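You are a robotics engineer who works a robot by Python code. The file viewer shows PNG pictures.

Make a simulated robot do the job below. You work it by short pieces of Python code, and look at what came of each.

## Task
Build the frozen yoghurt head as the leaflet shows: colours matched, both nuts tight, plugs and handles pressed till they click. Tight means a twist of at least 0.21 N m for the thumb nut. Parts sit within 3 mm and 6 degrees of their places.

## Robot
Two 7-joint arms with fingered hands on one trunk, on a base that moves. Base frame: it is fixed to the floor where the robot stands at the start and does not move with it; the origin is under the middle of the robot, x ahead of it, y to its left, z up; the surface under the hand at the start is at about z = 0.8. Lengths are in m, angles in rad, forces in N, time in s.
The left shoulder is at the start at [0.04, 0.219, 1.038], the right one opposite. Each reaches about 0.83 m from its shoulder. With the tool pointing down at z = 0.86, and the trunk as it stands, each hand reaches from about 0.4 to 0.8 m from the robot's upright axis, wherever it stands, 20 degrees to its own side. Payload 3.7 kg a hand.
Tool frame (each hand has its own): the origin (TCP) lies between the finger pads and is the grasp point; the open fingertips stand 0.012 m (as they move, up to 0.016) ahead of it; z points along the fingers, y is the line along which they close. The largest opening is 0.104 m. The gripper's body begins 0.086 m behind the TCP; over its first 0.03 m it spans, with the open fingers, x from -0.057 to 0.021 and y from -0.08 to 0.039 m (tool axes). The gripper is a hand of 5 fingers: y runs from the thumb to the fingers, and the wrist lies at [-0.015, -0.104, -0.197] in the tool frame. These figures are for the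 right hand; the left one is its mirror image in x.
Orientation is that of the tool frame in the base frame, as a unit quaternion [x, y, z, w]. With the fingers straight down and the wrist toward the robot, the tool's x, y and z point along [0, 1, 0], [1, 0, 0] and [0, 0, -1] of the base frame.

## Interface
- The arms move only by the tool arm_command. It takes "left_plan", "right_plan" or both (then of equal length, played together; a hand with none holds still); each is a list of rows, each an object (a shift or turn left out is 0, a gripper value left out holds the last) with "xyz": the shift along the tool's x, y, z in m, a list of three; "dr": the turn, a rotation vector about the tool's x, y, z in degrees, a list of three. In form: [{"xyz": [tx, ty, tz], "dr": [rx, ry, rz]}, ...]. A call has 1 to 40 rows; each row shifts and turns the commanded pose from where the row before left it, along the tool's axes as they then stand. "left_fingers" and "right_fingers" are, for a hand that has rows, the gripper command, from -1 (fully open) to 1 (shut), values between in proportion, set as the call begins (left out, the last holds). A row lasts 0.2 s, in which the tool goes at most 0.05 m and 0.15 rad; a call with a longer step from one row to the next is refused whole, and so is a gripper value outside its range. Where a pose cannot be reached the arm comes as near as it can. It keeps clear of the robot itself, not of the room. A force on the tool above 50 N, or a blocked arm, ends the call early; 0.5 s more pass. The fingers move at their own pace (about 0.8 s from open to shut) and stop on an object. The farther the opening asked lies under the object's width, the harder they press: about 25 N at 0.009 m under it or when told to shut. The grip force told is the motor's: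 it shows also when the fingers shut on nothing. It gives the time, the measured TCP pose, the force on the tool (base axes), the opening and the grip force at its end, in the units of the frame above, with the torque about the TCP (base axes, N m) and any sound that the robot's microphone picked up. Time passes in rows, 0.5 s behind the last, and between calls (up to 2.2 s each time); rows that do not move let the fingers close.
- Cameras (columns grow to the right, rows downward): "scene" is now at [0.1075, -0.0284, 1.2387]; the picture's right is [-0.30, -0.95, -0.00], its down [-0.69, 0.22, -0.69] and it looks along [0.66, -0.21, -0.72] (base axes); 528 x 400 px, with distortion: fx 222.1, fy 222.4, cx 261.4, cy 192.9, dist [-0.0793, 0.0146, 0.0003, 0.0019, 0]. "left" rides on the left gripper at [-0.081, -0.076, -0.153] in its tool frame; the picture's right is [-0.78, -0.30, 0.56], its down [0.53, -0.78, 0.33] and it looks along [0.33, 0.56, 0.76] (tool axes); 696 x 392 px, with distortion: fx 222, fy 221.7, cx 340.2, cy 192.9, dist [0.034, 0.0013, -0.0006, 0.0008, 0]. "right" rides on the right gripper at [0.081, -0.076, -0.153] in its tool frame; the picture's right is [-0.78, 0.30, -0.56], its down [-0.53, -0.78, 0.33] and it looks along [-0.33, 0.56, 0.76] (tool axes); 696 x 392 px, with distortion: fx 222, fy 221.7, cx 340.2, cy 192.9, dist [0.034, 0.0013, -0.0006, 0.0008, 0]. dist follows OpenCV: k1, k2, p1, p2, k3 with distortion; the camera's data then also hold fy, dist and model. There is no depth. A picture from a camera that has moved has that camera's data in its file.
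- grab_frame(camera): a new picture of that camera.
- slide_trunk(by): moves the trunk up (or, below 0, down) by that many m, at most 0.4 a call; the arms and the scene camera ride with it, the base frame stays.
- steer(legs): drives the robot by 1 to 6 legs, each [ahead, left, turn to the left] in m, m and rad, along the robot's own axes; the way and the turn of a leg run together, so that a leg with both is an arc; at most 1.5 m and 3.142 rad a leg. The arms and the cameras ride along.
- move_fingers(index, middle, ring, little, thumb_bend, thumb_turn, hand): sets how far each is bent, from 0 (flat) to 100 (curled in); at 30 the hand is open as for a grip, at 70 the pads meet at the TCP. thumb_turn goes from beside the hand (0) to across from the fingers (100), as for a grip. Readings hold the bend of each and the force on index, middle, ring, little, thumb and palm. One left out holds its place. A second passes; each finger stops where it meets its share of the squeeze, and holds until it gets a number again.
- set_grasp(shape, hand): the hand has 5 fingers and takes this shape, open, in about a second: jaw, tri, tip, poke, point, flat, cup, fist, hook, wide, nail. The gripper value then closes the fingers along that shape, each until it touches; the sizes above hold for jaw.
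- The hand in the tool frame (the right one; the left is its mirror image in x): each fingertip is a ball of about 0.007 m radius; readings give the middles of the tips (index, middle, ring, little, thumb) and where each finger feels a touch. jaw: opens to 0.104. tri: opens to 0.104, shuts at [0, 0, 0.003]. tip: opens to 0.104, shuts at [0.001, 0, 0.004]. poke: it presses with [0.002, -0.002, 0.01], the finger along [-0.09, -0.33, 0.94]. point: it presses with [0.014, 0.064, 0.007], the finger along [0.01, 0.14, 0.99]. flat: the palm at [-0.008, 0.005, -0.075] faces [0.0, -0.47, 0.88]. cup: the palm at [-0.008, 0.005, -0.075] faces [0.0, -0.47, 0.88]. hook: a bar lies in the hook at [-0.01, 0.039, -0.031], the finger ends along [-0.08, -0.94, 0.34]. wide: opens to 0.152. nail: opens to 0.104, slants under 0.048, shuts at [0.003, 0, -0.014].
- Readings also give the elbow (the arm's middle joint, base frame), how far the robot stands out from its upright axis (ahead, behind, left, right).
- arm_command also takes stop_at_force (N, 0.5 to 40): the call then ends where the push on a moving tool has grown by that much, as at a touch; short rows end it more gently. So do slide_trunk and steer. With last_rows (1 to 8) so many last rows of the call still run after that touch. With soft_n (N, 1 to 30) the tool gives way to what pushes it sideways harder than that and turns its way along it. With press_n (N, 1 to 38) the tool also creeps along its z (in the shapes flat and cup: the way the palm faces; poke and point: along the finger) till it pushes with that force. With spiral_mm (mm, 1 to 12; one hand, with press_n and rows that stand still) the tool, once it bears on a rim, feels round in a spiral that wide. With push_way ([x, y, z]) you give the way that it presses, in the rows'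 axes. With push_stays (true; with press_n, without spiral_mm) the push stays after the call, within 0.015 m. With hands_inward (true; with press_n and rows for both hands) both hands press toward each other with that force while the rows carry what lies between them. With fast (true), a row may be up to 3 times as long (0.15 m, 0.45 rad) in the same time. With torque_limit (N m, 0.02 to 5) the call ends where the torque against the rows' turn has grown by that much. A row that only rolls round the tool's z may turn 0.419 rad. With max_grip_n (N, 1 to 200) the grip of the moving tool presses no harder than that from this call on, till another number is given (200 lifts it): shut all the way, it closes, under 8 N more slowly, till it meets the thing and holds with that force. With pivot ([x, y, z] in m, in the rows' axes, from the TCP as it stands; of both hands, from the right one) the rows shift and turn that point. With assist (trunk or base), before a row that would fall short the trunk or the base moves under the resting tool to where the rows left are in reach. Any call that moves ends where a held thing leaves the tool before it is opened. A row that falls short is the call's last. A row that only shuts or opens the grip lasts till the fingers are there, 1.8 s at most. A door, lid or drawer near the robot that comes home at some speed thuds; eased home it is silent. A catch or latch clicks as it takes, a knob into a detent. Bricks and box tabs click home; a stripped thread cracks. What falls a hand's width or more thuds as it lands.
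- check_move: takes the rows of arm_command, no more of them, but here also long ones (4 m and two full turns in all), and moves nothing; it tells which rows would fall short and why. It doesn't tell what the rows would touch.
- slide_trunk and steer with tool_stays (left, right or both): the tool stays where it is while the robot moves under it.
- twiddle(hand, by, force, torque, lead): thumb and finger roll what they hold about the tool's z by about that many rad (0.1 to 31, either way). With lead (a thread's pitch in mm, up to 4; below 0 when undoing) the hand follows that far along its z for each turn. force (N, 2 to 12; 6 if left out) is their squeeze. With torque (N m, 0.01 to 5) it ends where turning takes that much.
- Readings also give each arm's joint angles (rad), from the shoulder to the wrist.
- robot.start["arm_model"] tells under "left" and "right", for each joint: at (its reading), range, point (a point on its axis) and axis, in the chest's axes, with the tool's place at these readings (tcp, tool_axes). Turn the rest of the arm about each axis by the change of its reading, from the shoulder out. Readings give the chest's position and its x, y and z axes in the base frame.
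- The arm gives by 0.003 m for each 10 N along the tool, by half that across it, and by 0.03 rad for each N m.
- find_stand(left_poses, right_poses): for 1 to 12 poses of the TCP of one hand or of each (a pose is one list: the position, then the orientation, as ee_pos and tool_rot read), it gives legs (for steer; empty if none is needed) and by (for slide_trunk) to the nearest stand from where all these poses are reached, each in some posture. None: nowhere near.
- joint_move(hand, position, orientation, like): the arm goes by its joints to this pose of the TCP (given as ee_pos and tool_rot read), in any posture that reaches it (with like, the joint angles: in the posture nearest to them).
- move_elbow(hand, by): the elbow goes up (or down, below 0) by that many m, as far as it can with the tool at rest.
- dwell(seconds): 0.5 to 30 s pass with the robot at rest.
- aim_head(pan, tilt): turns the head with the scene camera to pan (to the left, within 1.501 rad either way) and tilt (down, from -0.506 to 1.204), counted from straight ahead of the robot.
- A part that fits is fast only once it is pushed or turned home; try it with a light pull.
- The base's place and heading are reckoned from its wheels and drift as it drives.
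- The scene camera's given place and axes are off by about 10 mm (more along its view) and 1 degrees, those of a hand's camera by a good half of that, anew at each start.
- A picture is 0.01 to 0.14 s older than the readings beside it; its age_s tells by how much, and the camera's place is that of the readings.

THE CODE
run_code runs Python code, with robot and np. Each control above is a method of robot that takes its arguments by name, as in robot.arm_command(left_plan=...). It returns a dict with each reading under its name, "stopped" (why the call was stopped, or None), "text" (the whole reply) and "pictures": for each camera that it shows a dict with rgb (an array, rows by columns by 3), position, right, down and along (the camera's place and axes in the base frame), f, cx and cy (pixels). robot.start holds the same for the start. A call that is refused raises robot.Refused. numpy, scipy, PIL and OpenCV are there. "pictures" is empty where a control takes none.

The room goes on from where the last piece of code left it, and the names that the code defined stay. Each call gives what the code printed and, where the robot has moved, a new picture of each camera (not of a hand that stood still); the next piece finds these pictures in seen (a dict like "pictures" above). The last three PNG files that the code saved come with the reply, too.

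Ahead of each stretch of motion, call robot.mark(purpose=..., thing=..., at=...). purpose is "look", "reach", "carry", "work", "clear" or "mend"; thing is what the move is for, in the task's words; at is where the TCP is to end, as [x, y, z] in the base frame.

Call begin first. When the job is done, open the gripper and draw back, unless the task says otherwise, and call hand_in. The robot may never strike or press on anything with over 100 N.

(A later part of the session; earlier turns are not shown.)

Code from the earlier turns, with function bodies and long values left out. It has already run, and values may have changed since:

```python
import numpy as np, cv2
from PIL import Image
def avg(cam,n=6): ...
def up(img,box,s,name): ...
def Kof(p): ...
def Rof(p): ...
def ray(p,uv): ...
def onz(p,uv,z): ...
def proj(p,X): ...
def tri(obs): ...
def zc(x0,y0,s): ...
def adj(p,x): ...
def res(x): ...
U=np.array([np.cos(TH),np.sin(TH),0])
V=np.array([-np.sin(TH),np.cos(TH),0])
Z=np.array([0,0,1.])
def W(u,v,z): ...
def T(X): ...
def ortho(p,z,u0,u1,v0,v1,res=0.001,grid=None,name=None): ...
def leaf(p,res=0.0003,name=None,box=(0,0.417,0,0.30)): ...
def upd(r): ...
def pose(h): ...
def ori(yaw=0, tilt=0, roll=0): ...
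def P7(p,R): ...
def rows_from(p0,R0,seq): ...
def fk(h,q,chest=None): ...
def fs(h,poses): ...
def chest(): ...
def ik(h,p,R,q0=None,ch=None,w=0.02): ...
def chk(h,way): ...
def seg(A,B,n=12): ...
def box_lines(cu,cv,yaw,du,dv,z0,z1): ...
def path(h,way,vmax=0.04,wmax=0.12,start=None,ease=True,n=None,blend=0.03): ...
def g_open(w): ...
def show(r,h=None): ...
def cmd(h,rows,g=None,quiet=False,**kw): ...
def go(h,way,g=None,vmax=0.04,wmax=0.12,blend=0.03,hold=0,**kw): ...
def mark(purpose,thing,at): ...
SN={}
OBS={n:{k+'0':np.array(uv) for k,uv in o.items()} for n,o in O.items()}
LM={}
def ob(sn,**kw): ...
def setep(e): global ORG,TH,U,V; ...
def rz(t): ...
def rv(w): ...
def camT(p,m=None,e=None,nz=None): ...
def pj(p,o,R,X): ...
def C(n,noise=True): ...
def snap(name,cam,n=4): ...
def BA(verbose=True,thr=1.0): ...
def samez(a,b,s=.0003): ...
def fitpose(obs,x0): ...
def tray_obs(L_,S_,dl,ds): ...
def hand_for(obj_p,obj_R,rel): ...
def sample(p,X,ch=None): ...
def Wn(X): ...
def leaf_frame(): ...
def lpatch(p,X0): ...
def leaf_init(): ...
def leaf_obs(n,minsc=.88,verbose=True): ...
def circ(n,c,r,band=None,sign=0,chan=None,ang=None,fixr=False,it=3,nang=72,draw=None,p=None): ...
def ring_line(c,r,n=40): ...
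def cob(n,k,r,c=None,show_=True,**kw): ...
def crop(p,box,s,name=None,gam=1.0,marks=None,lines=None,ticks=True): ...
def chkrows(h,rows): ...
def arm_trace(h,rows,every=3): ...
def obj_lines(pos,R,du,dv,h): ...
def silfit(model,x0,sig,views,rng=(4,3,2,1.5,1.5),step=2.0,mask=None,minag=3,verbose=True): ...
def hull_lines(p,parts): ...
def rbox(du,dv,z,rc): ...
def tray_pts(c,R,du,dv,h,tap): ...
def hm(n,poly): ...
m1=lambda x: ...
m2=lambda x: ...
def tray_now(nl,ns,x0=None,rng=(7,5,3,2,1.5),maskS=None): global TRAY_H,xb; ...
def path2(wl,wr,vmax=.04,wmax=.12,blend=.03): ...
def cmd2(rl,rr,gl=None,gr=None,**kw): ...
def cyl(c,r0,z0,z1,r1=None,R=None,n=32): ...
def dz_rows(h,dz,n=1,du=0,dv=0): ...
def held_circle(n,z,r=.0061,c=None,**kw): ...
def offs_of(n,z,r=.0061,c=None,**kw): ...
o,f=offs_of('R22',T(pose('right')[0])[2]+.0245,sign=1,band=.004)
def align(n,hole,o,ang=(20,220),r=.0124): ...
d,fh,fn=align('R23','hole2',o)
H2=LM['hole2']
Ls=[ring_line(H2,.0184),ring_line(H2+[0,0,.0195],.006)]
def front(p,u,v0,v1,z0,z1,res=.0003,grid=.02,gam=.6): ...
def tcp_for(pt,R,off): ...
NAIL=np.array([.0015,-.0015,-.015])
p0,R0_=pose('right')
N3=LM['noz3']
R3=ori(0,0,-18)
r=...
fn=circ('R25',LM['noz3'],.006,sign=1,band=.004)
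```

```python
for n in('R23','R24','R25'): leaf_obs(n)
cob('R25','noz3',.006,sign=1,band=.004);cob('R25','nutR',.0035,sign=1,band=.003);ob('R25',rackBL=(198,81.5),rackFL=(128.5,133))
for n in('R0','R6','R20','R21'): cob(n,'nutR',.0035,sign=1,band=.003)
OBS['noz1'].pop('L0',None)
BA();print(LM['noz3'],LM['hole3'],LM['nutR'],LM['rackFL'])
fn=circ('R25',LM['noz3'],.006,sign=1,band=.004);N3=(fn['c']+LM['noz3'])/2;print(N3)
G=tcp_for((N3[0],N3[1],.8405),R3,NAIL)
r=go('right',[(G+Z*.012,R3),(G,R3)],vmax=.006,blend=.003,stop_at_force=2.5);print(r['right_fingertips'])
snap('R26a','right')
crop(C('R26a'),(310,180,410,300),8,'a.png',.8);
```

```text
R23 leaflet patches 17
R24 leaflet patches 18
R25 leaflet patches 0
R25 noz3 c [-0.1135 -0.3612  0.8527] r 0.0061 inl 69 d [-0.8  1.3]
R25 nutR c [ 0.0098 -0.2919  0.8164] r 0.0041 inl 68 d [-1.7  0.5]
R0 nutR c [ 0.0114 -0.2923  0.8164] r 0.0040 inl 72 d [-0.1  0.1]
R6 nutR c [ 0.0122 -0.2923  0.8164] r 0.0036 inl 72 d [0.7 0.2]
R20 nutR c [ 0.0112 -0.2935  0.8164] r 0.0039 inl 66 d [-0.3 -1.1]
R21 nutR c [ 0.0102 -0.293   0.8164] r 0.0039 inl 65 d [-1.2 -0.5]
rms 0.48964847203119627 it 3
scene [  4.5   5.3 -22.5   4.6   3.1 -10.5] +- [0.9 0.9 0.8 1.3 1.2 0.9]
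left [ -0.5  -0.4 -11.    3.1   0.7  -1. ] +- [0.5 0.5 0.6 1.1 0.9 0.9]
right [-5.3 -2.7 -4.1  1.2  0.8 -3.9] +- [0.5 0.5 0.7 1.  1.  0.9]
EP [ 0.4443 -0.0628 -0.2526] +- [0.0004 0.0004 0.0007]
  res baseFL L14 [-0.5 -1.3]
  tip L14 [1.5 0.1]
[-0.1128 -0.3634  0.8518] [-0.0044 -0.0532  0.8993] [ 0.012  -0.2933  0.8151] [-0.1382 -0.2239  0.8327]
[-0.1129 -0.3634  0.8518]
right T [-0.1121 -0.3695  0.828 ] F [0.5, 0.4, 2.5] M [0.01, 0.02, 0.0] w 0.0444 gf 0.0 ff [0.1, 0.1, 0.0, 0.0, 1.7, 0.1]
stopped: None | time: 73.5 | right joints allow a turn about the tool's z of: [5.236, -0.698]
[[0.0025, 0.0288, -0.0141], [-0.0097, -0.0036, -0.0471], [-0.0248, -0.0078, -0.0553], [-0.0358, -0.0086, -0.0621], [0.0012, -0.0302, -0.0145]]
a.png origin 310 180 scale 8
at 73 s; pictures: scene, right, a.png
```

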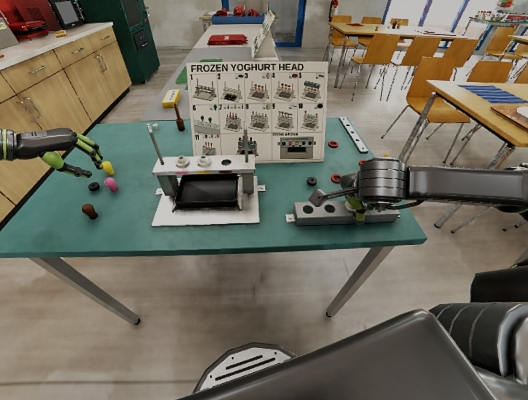

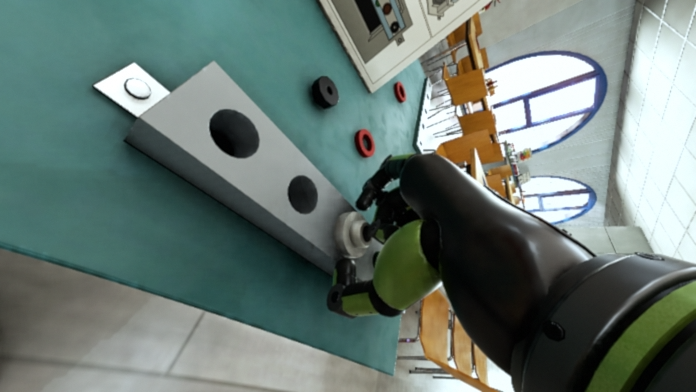

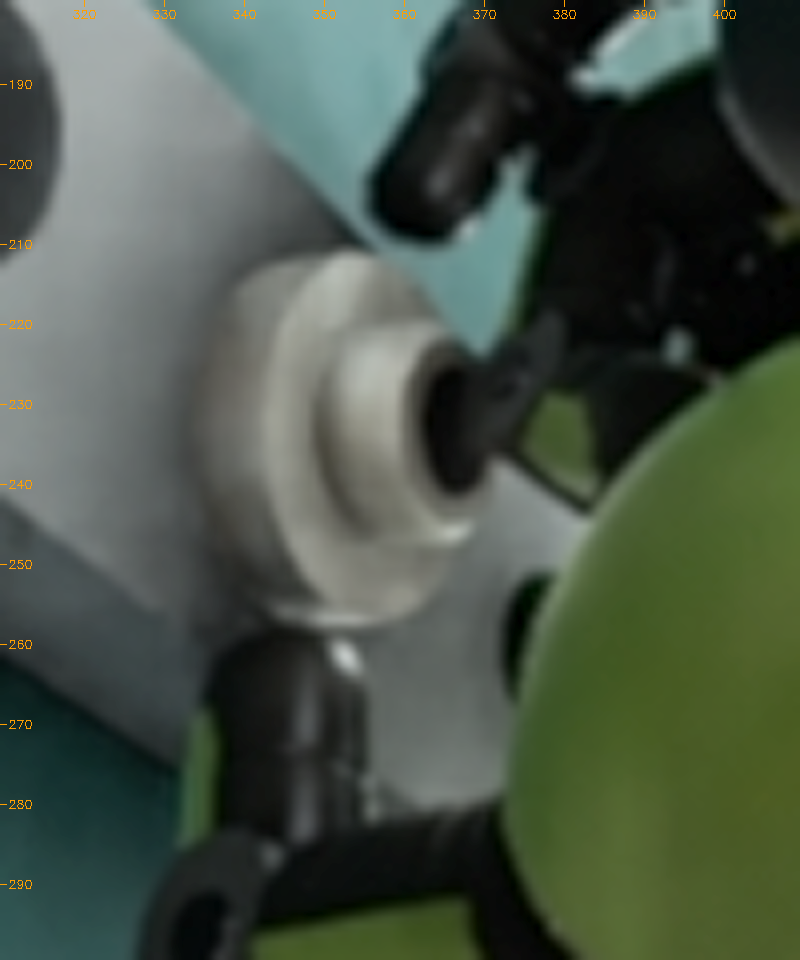

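```python
r=cmd('right',[{}],g=1,max_grip_n=8);print(r['right_fingertips'])
pg,Rg=pose('right');snap('R26','right')
H3=LM['hole3'];mark('carry','nozzle',tcp_for((H3[0],H3[1],.908),R3,NAIL))
if min(r['right_finger forces'][i] for i in(0,4))>2:
    p0,R0_=pose('right');r=go('right',[(p0+Z*.05,R0_)],vmax=.014);print(r['right_fingertips'])
snap('R27','right');snap('S27','scene')
o3=np.r_[N3[:2],.852]-T(pg);t=T(pose('right')[0]);f=circ('R27',t+o3,.006,sign=1,band=.004);print(o3,f['c']-t,f['inl'])
crop(C('R26'),(310,180,410,300),8,'a.png',.8);crop(C('R27'),(310,180,410,300),8,'b.png',.8,lines=[ring_line(f['c'],.006)]);
```

```text
right T [-0.1123 -0.3695  0.8277] F [2.1, 0.2, 1.8] M [0.02, 0.05, 0.01] w 0.0395 gf 8.2 ff [1.5, 0.1, 0.0, 0.1, 2.2, 0.0]
stopped: None | time: 74.4 | right joints allow a turn about the tool's z of: [5.236, -0.698]
[[0.0018, 0.0288, -0.0143], [-0.0097, -0.0036, -0.0471], [-0.0254, -0.0067, -0.0561], [-0.0358, -0.0086, -0.0621], [0.0011, -0.0252, -0.015]]
[-0.0006  0.0061  0.0243] [0.0019 0.0064 0.0243] 37
a.png origin 310 180 scale 8
b.png origin 310 180 scale 8
at 74 s; pictures: scene, right, a.png, b.png
```

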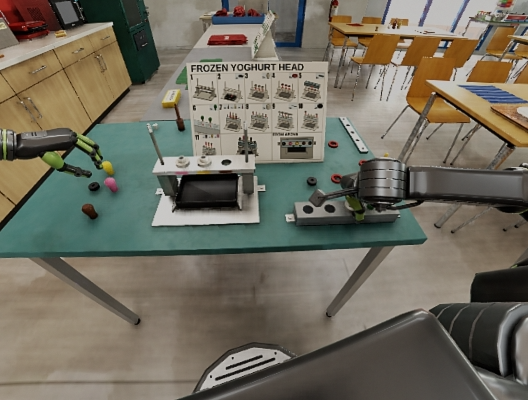

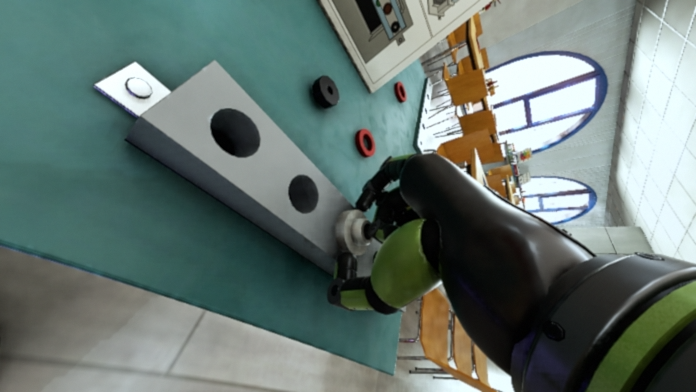

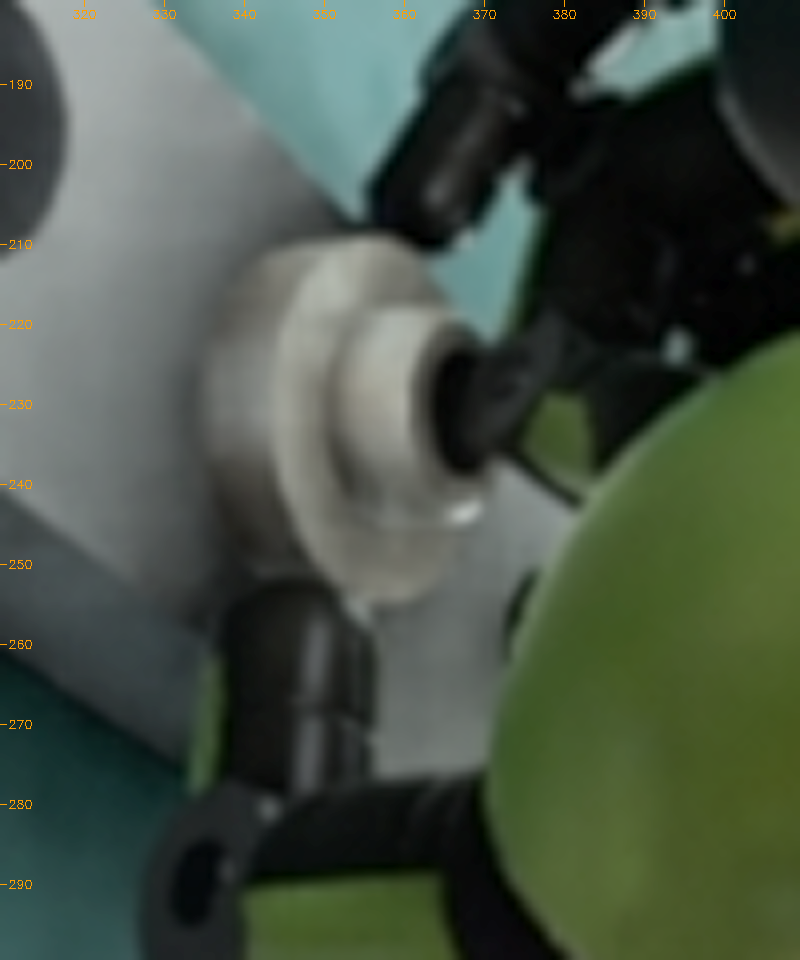

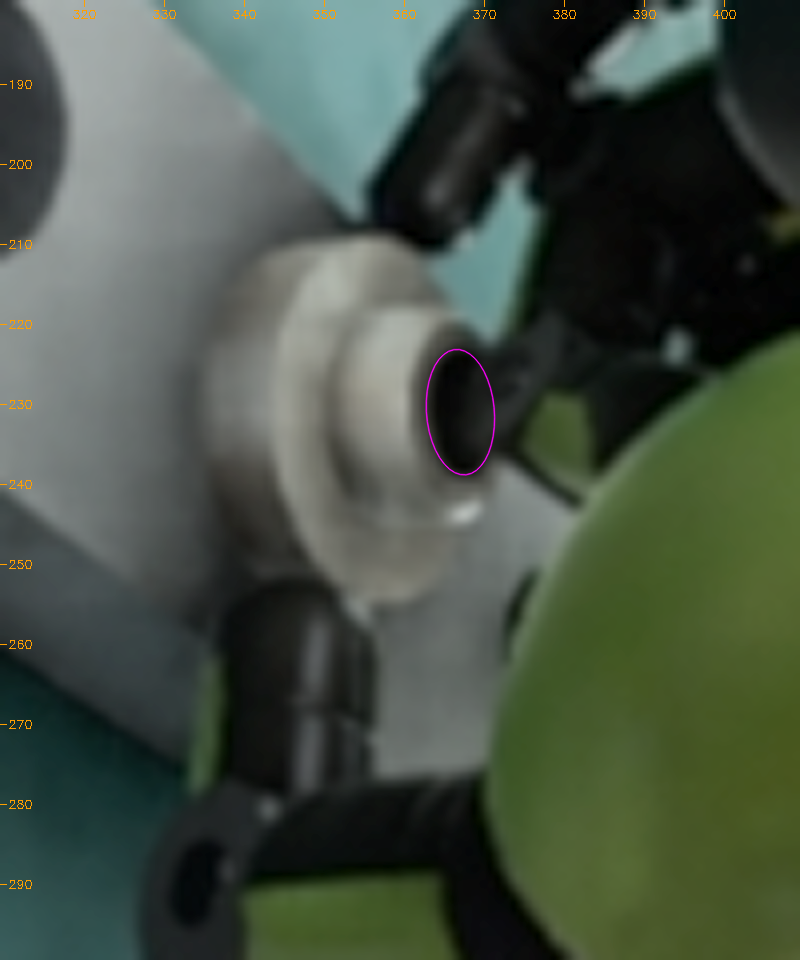

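```python
mark('mend','nozzle',pose('right')[0]+Z*.002)
r=cmd('right',dz_rows('right',.0022,2)+[{}]*3,g=1,max_grip_n=8);print(r['right_fingertips'])
snap('R27','right');crop(C('R27'),(310,180,410,300),8,'a.png',.8);
```

```text
right T [-0.1112 -0.3673  0.8288] F [3.2, -0.6, 1.7] M [-0.02, -0.06, 0.0] w 0.0368 gf 8.1 ff [6.4, 0.0, 0.0, 0.1, 4.0, 0.0]
stopped: stopped in row 4 (right hand): the held thing left the tool; the commanded pose is now the measured one | time: 75.5 | right joints allow a turn about the tool's z of: [5.236, -0.698] | stopped in row 4 (right hand): the held thing left the tool; the commanded pose is now the measured one
[[0.0003, 0.0262, -0.0141], [-0.0083, -0.0028, -0.0576], [-0.0244, -0.0063, -0.0638], [-0.0366, -0.0072, -0.0687], [0.0021, -0.0241, -0.0162]]
a.png origin 310 180 scale 8
at 76 s; pictures: scene, a.png
```

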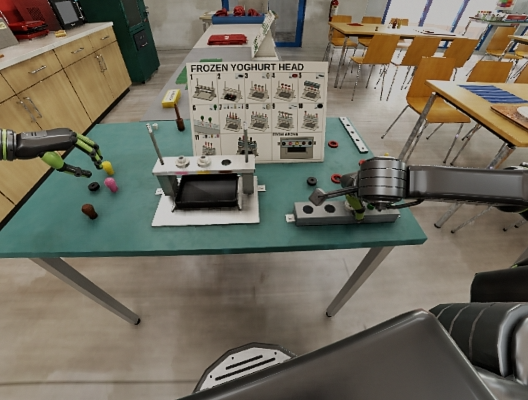

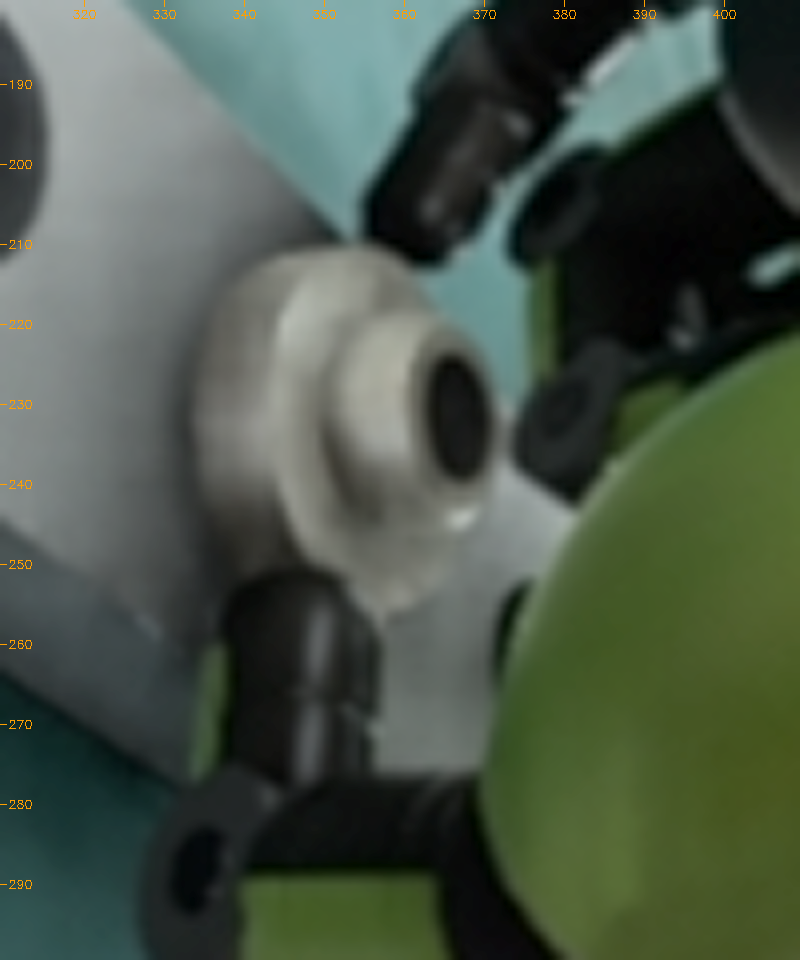

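```python
mark('carry','nozzle',tcp_for((H3[0],H3[1],.908),R3,NAIL))
r=cmd('right',dz_rows('right',.006,4)+[{}]*2,g=1,max_grip_n=8);print(r['right_fingertips'])
snap('R28','right');crop(C('R28'),(310,180,410,300),8,'a.png',.8);
```

```text
right T [-0.1121 -0.3692  0.8341] F [-0.3, 0.2, 0.0] M [0.04, 0.0, 0.01] w 0.0325 gf 3.1 ff [2.6, 0.0, 0.0, 0.1, 2.6, 0.0]
stopped: None | time: 77.5 | right joints allow a turn about the tool's z of: [5.236, -0.698]
[[0.0017, 0.0229, -0.014], [-0.0085, -0.003, -0.0563], [-0.0253, -0.0052, -0.0625], [-0.0361, -0.0075, -0.0679], [0.0017, -0.0239, -0.0156]]
a.png origin 310 180 scale 8
at 78 s; pictures: scene, right, a.png
```

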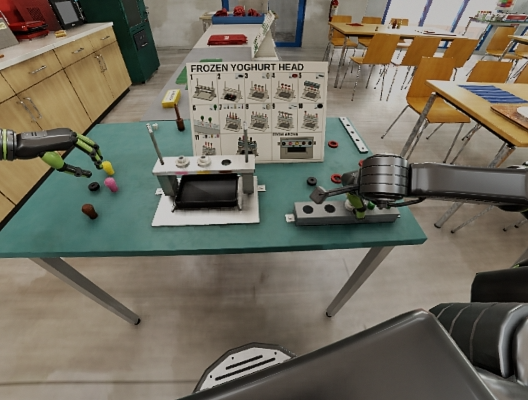

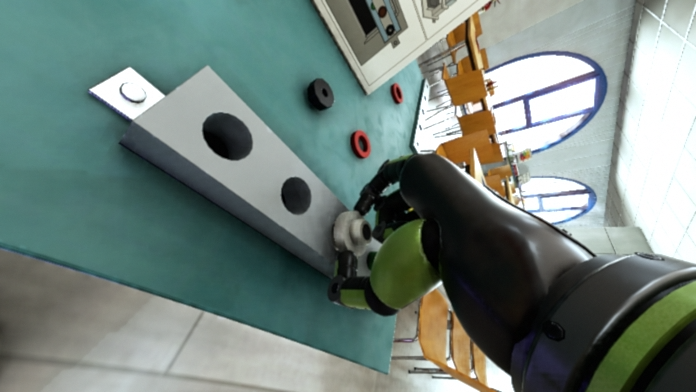

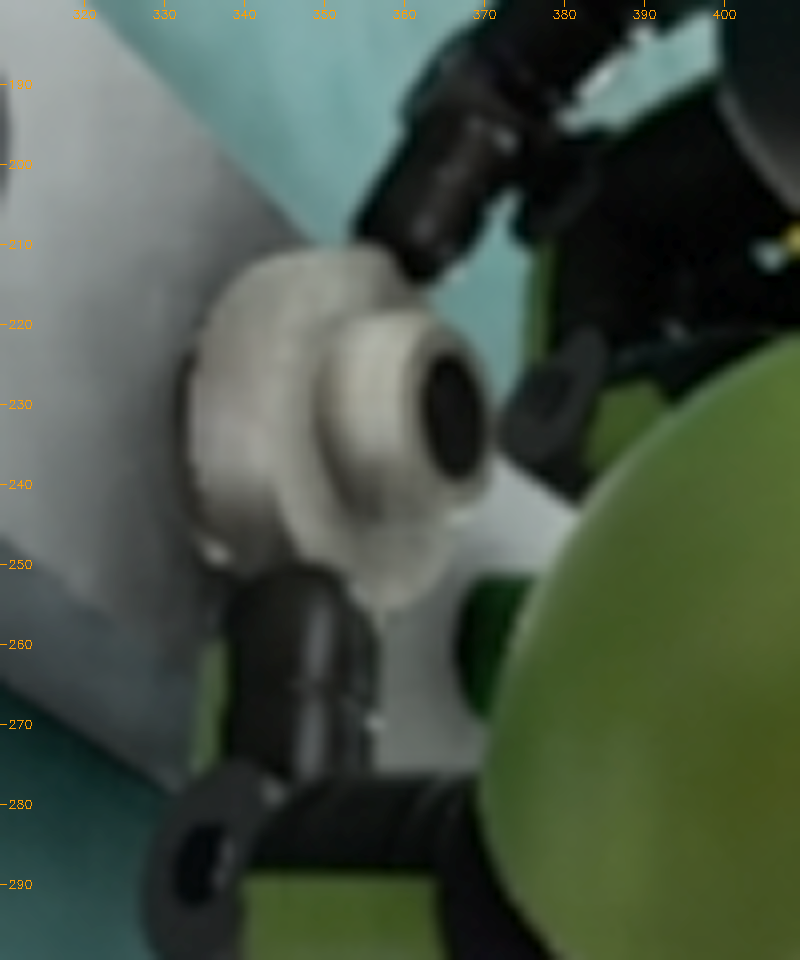

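```python
t=T(pose('right')[0]);f=circ('R28',t+o3+[.001,0,0],.006,sign=1,band=.004);o3a=f['c']-t;print(o3a,f['inl'])
r=cmd('right',dz_rows('right',.016,2),g=1,max_grip_n=8);print(r['right_fingertips'])
snap('R29','right');t=T(pose('right')[0]);f=circ('R29',t+o3a,.006,sign=1,band=.004);print(f['c']-t,f['inl'])
crop(C('R29'),(310,180,410,300),8,'a.png',.8);
```

```text
[0.0009 0.0055 0.0243] 53
right T [-0.1112 -0.37    0.8501] F [-0.4, 0.1, 0.2] M [0.02, -0.01, 0.0] w 0.0325 gf 3.6 ff [2.7, 0.0, 0.1, 0.0, 2.7, 0.0]
stopped: None | time: 78.3 | right joints allow a turn about the tool's z of: [5.236, -0.698]
[[0.0022, 0.0234, -0.014], [-0.0094, -0.002, -0.0547], [-0.0253, -0.0052, -0.0625], [-0.0361, -0.0075, -0.0679], [0.0017, -0.0239, -0.0156]]
[0.0008 0.0081 0.0243] 36
a.png origin 310 180 scale 8
at 78 s; pictures: scene, right, a.png
```

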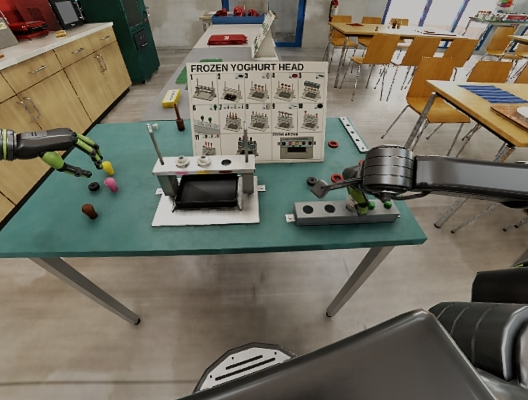

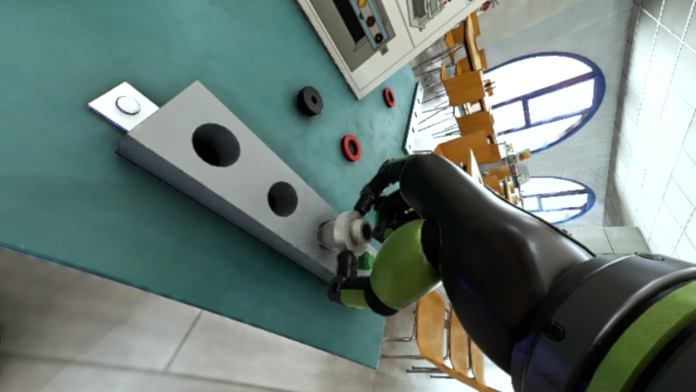

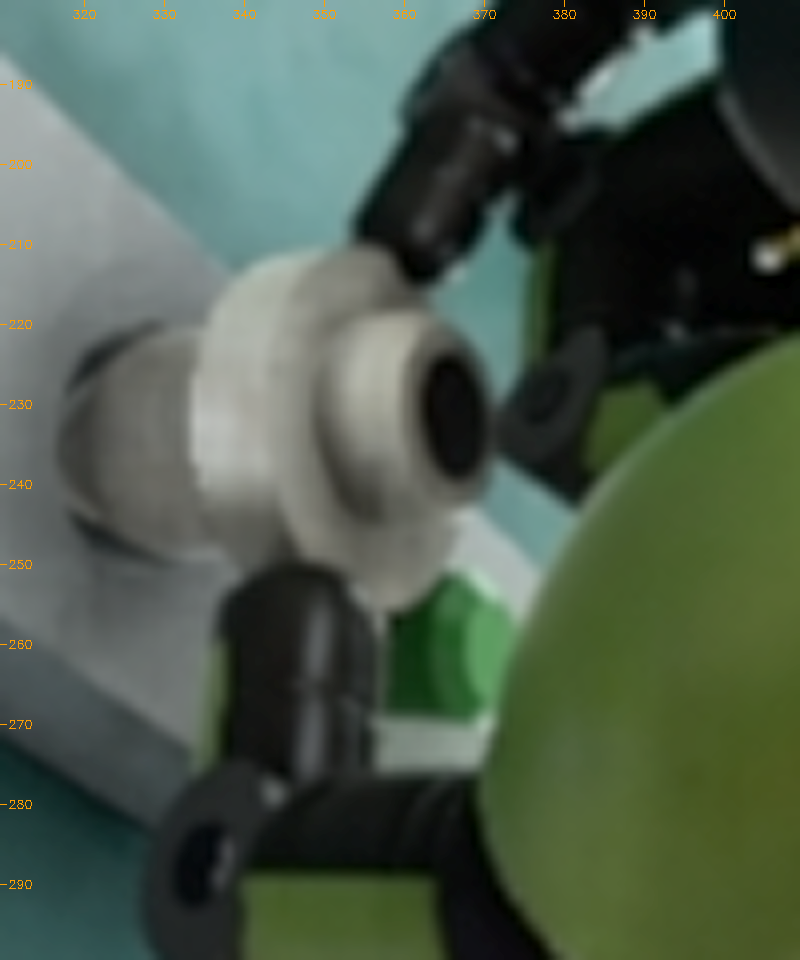

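```python
p0,R0_=pose('right');o3=np.array([.0009,.0058,.0243]);H3=LM['hole3']
r=go('right',[(p0+Z*.045,R3),(W(-.105,-.22,.92),R3),(W(-.095,-.05,.935),R3),(W(H3[0]-o3[0],H3[1]-o3[1]+.001,.932),R3)],blend=.03,vmax=.03)
snap('R30','right');snap('L30','left');snap('S30','scene')
d,fh,fn=align('R30','hole3',o3);print(d,fn['uv'])
crop(C('R30'),(280,170,420,310),7,'a.png',.9,lines=[ring_line(fh['c'],.0124),ring_line(fn['c'],.006)]);Image.fromarray(front(C('S30'),-.004,-.16,.04,.86,1.06)).save('b.png')
```

```text
right T [-0.0043 -0.0559  0.9321] F [-0.2, -0.4, 0.2] M [0.02, 0.05, 0.03] w 0.0311 gf 3.8 ff [2.7, 0.0, 0.0, 0.0, 2.7, 0.1]
stopped: None | time: 82.2 | right joints allow a turn about the tool's z of: [1.222, -1.047]
hole [-0.0049 -0.0526  0.8993] 56 part [-0.0062 -0.0486  0.9564] 44 map [-0.0044 -0.0532  0.8993]
[ 0.0013 -0.0041] [366.0648 231.4172]
a.png origin 280 170 scale 7
at 82 s; pictures: scene, right, a.png, b.png
```

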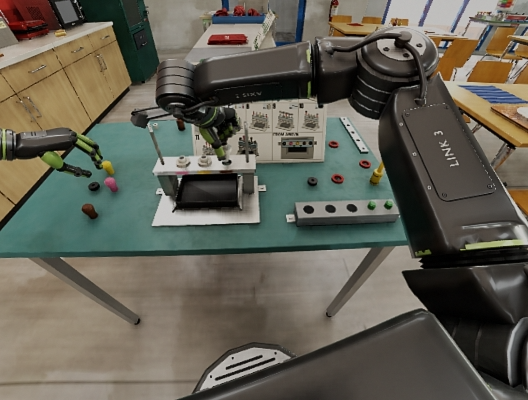

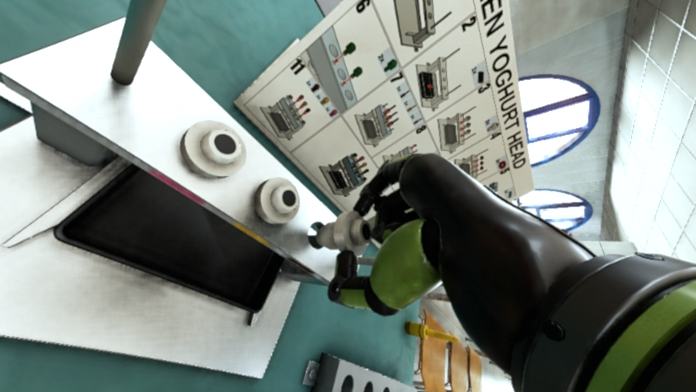

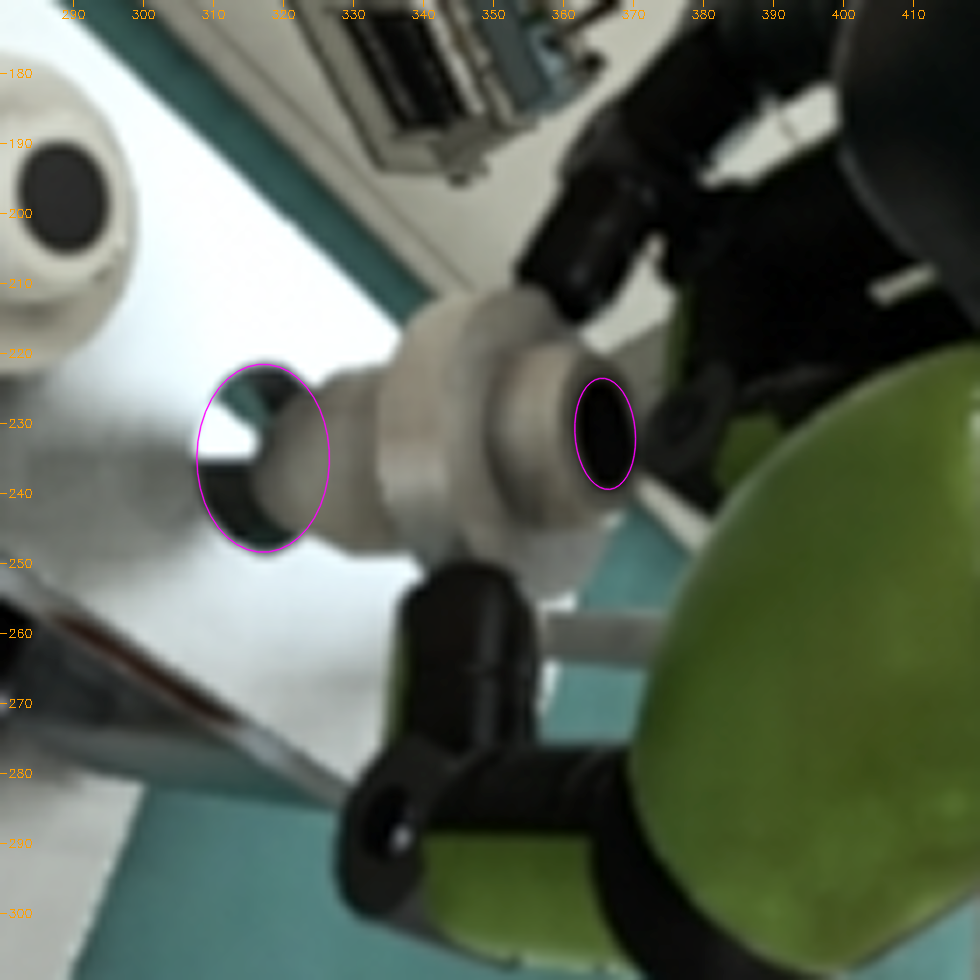

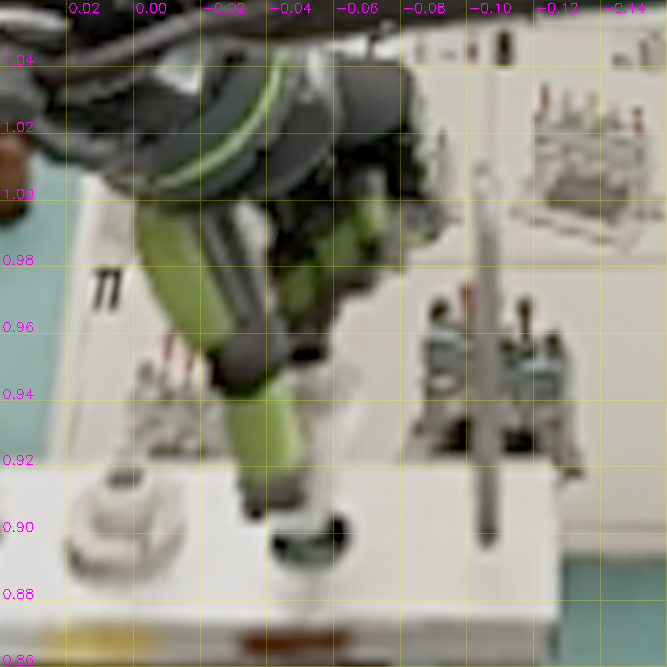

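```python
p0,R0_=pose('right');p1=p0+.0005*U-.003*V
r=go('right',[(p1-Z*.010,R0_),(p1-Z*.0395,R0_)],vmax=.008,blend=.004,stop_at_force=3)
snap('R31','right');snap('L31','left')
H3=LM['hole3'];Ls=[ring_line(H3,.0184),ring_line(H3+[0,0,.0193],.006)]
crop(C('R31'),(300,180,400,300),8,'a.png',.9,lines=Ls);crop(C('L31'),(375,35,445,105),12,'c.png',.9,lines=Ls);
```

```text
right T [-0.0048 -0.0592  0.8962] F [0.9, 0.2, 1.1] M [-0.01, 0.0, -0.03] w 0.0315 gf 4.3 ff [4.6, 0.0, 0.0, 0.1, 2.8, 0.0]
stopped: stopped in row 6 (right hand): the force on the tool changed by as much as was asked; the commanded pose now lies on the row's line, as far along as the tool got | time: 84.6 | right joints allow a turn about the tool's z of: [1.396, -1.047] | stopped in row 6 (right hand): the force on the tool changed by as much as was asked; the commanded pose now lies on the row's line, as far along as the tool got
a.png origin 300 180 scale 8
c.png origin 375 35 scale 12
at 85 s; pictures: scene, right, a.png, c.png
```

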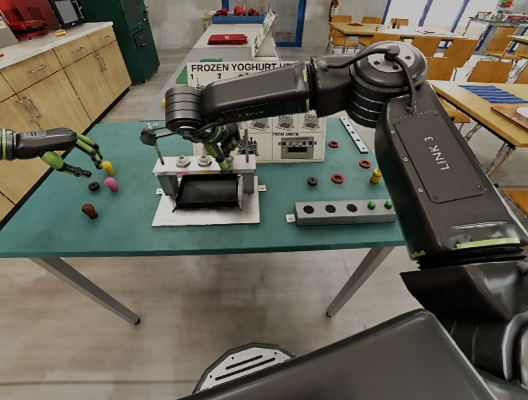

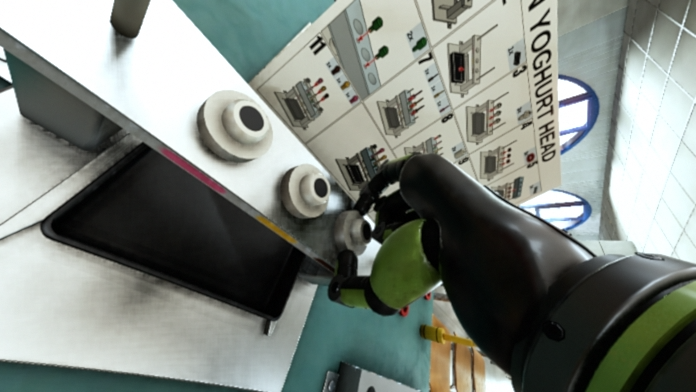

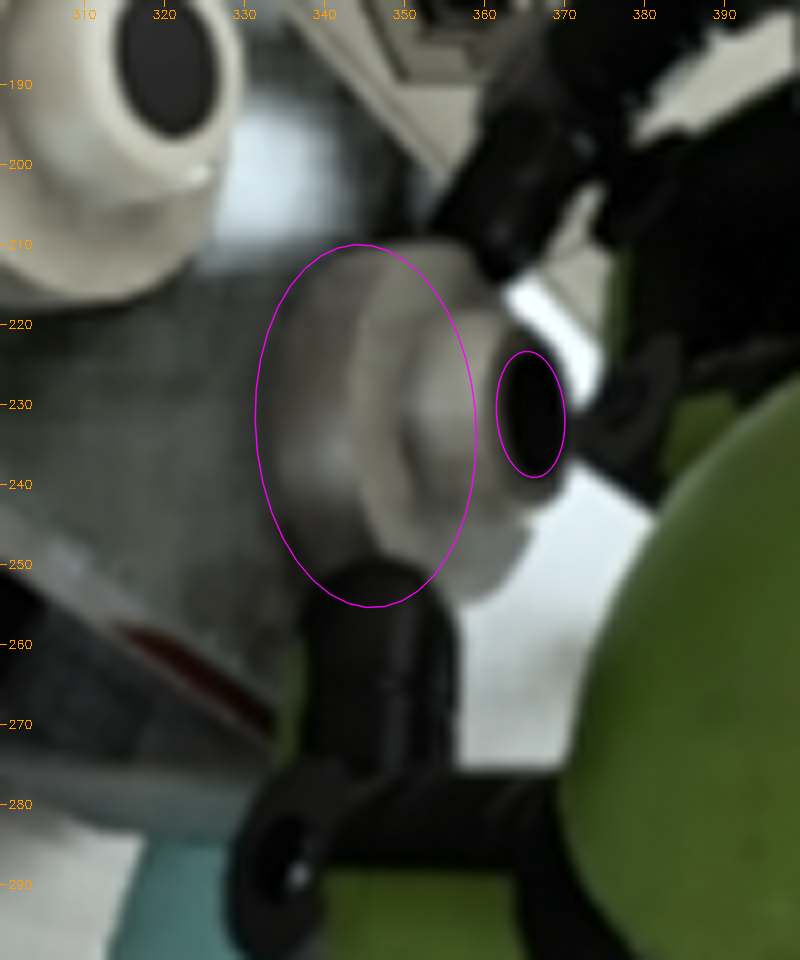

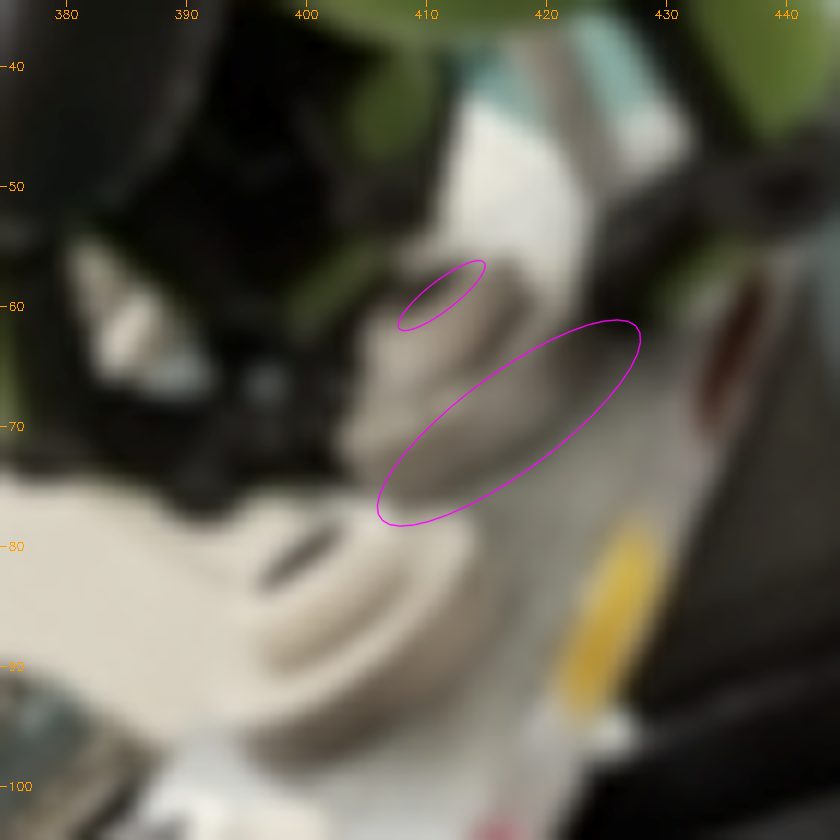

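```python
p0,R0_=pose('right');mark('clear','nozzle',p0+Z*.04)
r=cmd('right',dz_rows('right',.001)+[{}],g=g_open(.046))
RG1=LM['ring1'];ZT=.8035
mark('reach','seal ring',tcp_for((RG1[0],RG1[1],ZT+.0085),R3,NAIL))
r=go('right',[(p0+Z*.035+.003*V,R3),(W(-.09,-.065,.935),R3),(W(-.08,-.24,.92),R3),(tcp_for((RG1[0],RG1[1],.875),R3,NAIL),R3),(tcp_for((RG1[0],RG1[1],.84),R3,NAIL),R3)],blend=.03)
print(r['right_fingertips'])
snap('R32','right');snap('L32','left');snap('S32','scene')
crop(C('R32'),(290,190,390,290),9,'a.png',.9);crop(C('L32'),(370,35,445,135),10,'c.png',.9,lines=Ls);
```

```text
right T [-0.0044 -0.0604  0.8976] F [0.3, 0.4, 0.5] M [-0.01, -0.03, -0.01] w 0.0458 gf 0.1 ff [0.0, 0.0, 0.0, 0.0, 0.0, 0.0]
stopped: None | time: 86.0 | right joints allow a turn about the tool's z of: [1.396, -1.047]
right T [ 0.0275 -0.3805  0.8257] F [0.4, -0.9, 1.0] M [0.02, 0.0, -0.03] w 0.0464 gf 0.0 ff [0.0, 0.0, 0.0, 0.0, 0.0, 0.0]
stopped: None | time: 89.8 | right joints allow a turn about the tool's z of: [5.411, -0.524]
[[0.001, 0.0297, -0.0137], [-0.0098, -0.0034, -0.0478], [-0.0246, -0.0071, -0.0555], [-0.0362, -0.0085, -0.0625], [0.0002, -0.0308, -0.0146]]
a.png origin 290 190 scale 9
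c.png origin 370 35 scale 10
at 90 s; pictures: scene, right, a.png, c.png
```

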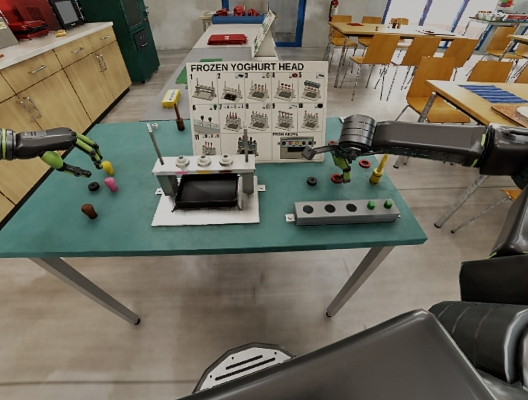

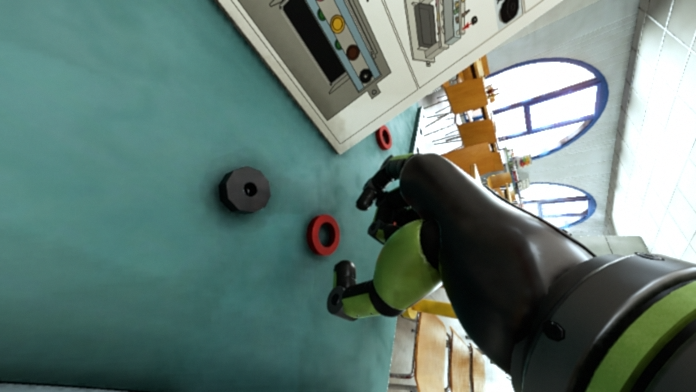

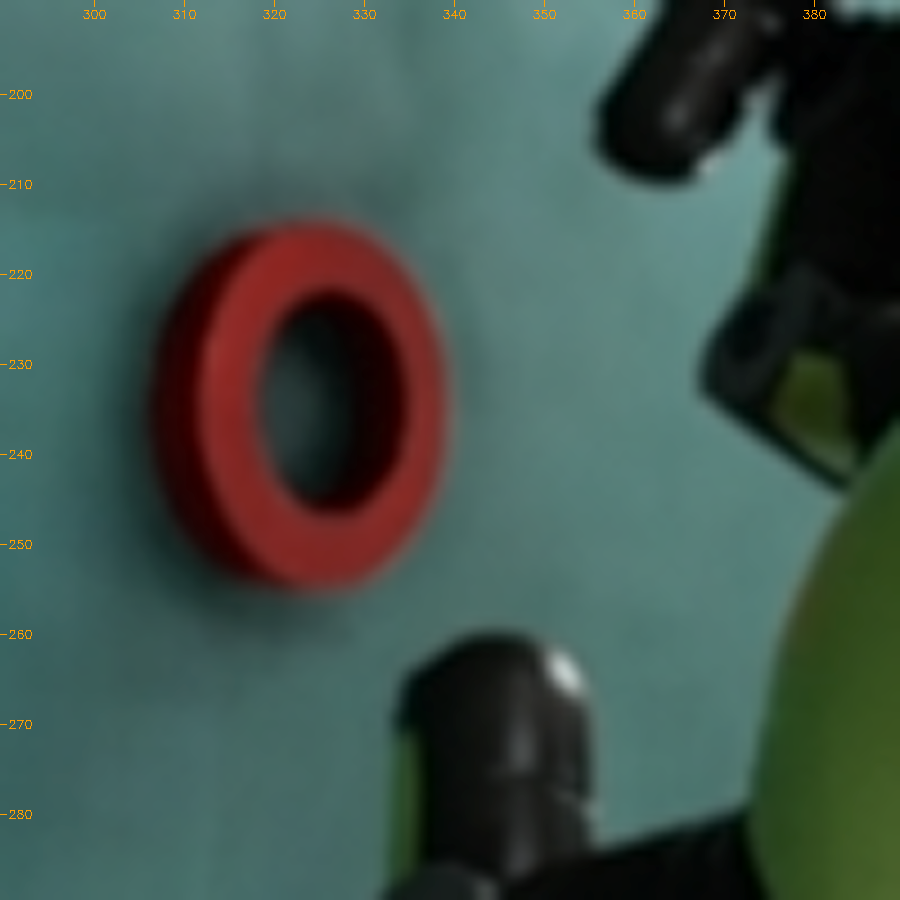

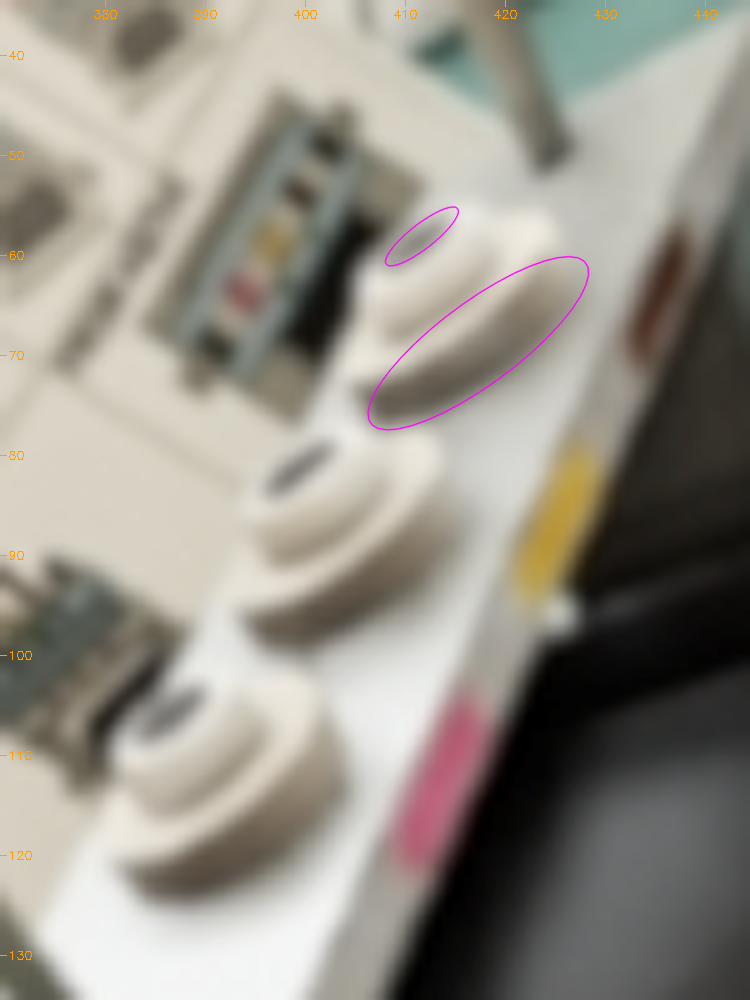

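```python
leaf_obs('R32');cob('R32','nutR',.0038,sign=1,band=.003);BA(verbose=False)
RED=(1,-1,0)
mr=lambda x:[(cyl((x[0],x[1],x[2]),x[3],0,x[4]),RED,-1)]
xr=silfit(mr,[RG1[0],RG1[1],ZT,.018,.007],[.003,.003,.001,.001,.002],[C(n) for n in('R32','R28','R25','R6','R0','S6')],step=1.5)
ZR=xr[2]+xr[4];f=circ('R32',[xr[0],xr[1],ZR],.011,sign=1,chan=(1,0,0),band=.002);print(f['c'],f['r'],f['inl'])
print(LM['nutR'],LM['leafBR'])
BL_,e1_,e2_=leaf_frame()
def leafview(n,box,res=.0001):
    xs=np.arange(box[0],box[1],res);ys=np.arange(box[3],box[2],-res);xx,yy=np.meshgrid(xs,ys)
    im,ok=sample(C(n),Wn(BL_+xx[...,None]*e1_+yy[...,None]*e2_));return im.clip(0,255).astype(np.uint8)
Image.fromarray(leafview('R32',(.255,.40,.0,.09))).save('a.png')
Image.fromarray(leafview('R31',(0,.26,.0,.20),.00017)).save('b.png')
Image.fromarray(leafview('R19',(.26,.42,.09,.27),.00017)).save('c.png')
```

```text
R32 leaflet patches 0
R32 nutR c [ 0.0114 -0.2931  0.8151] r 0.0043 inl 71 d [-0.7  0.2]
fit [ 0.0268 -0.3743  0.807   0.0179  0.0008] 
  sd [0.0001 0.0001 0.0002 0.0001 0.0002] pts 257 inl 234
[ 0.027  -0.3743  0.8077] 0.010892547124557521 67
[ 0.0118 -0.2932  0.8151] [ 0.1122 -0.3553  0.8021]
at 90 s; pictures: a.png, b.png, c.png
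```

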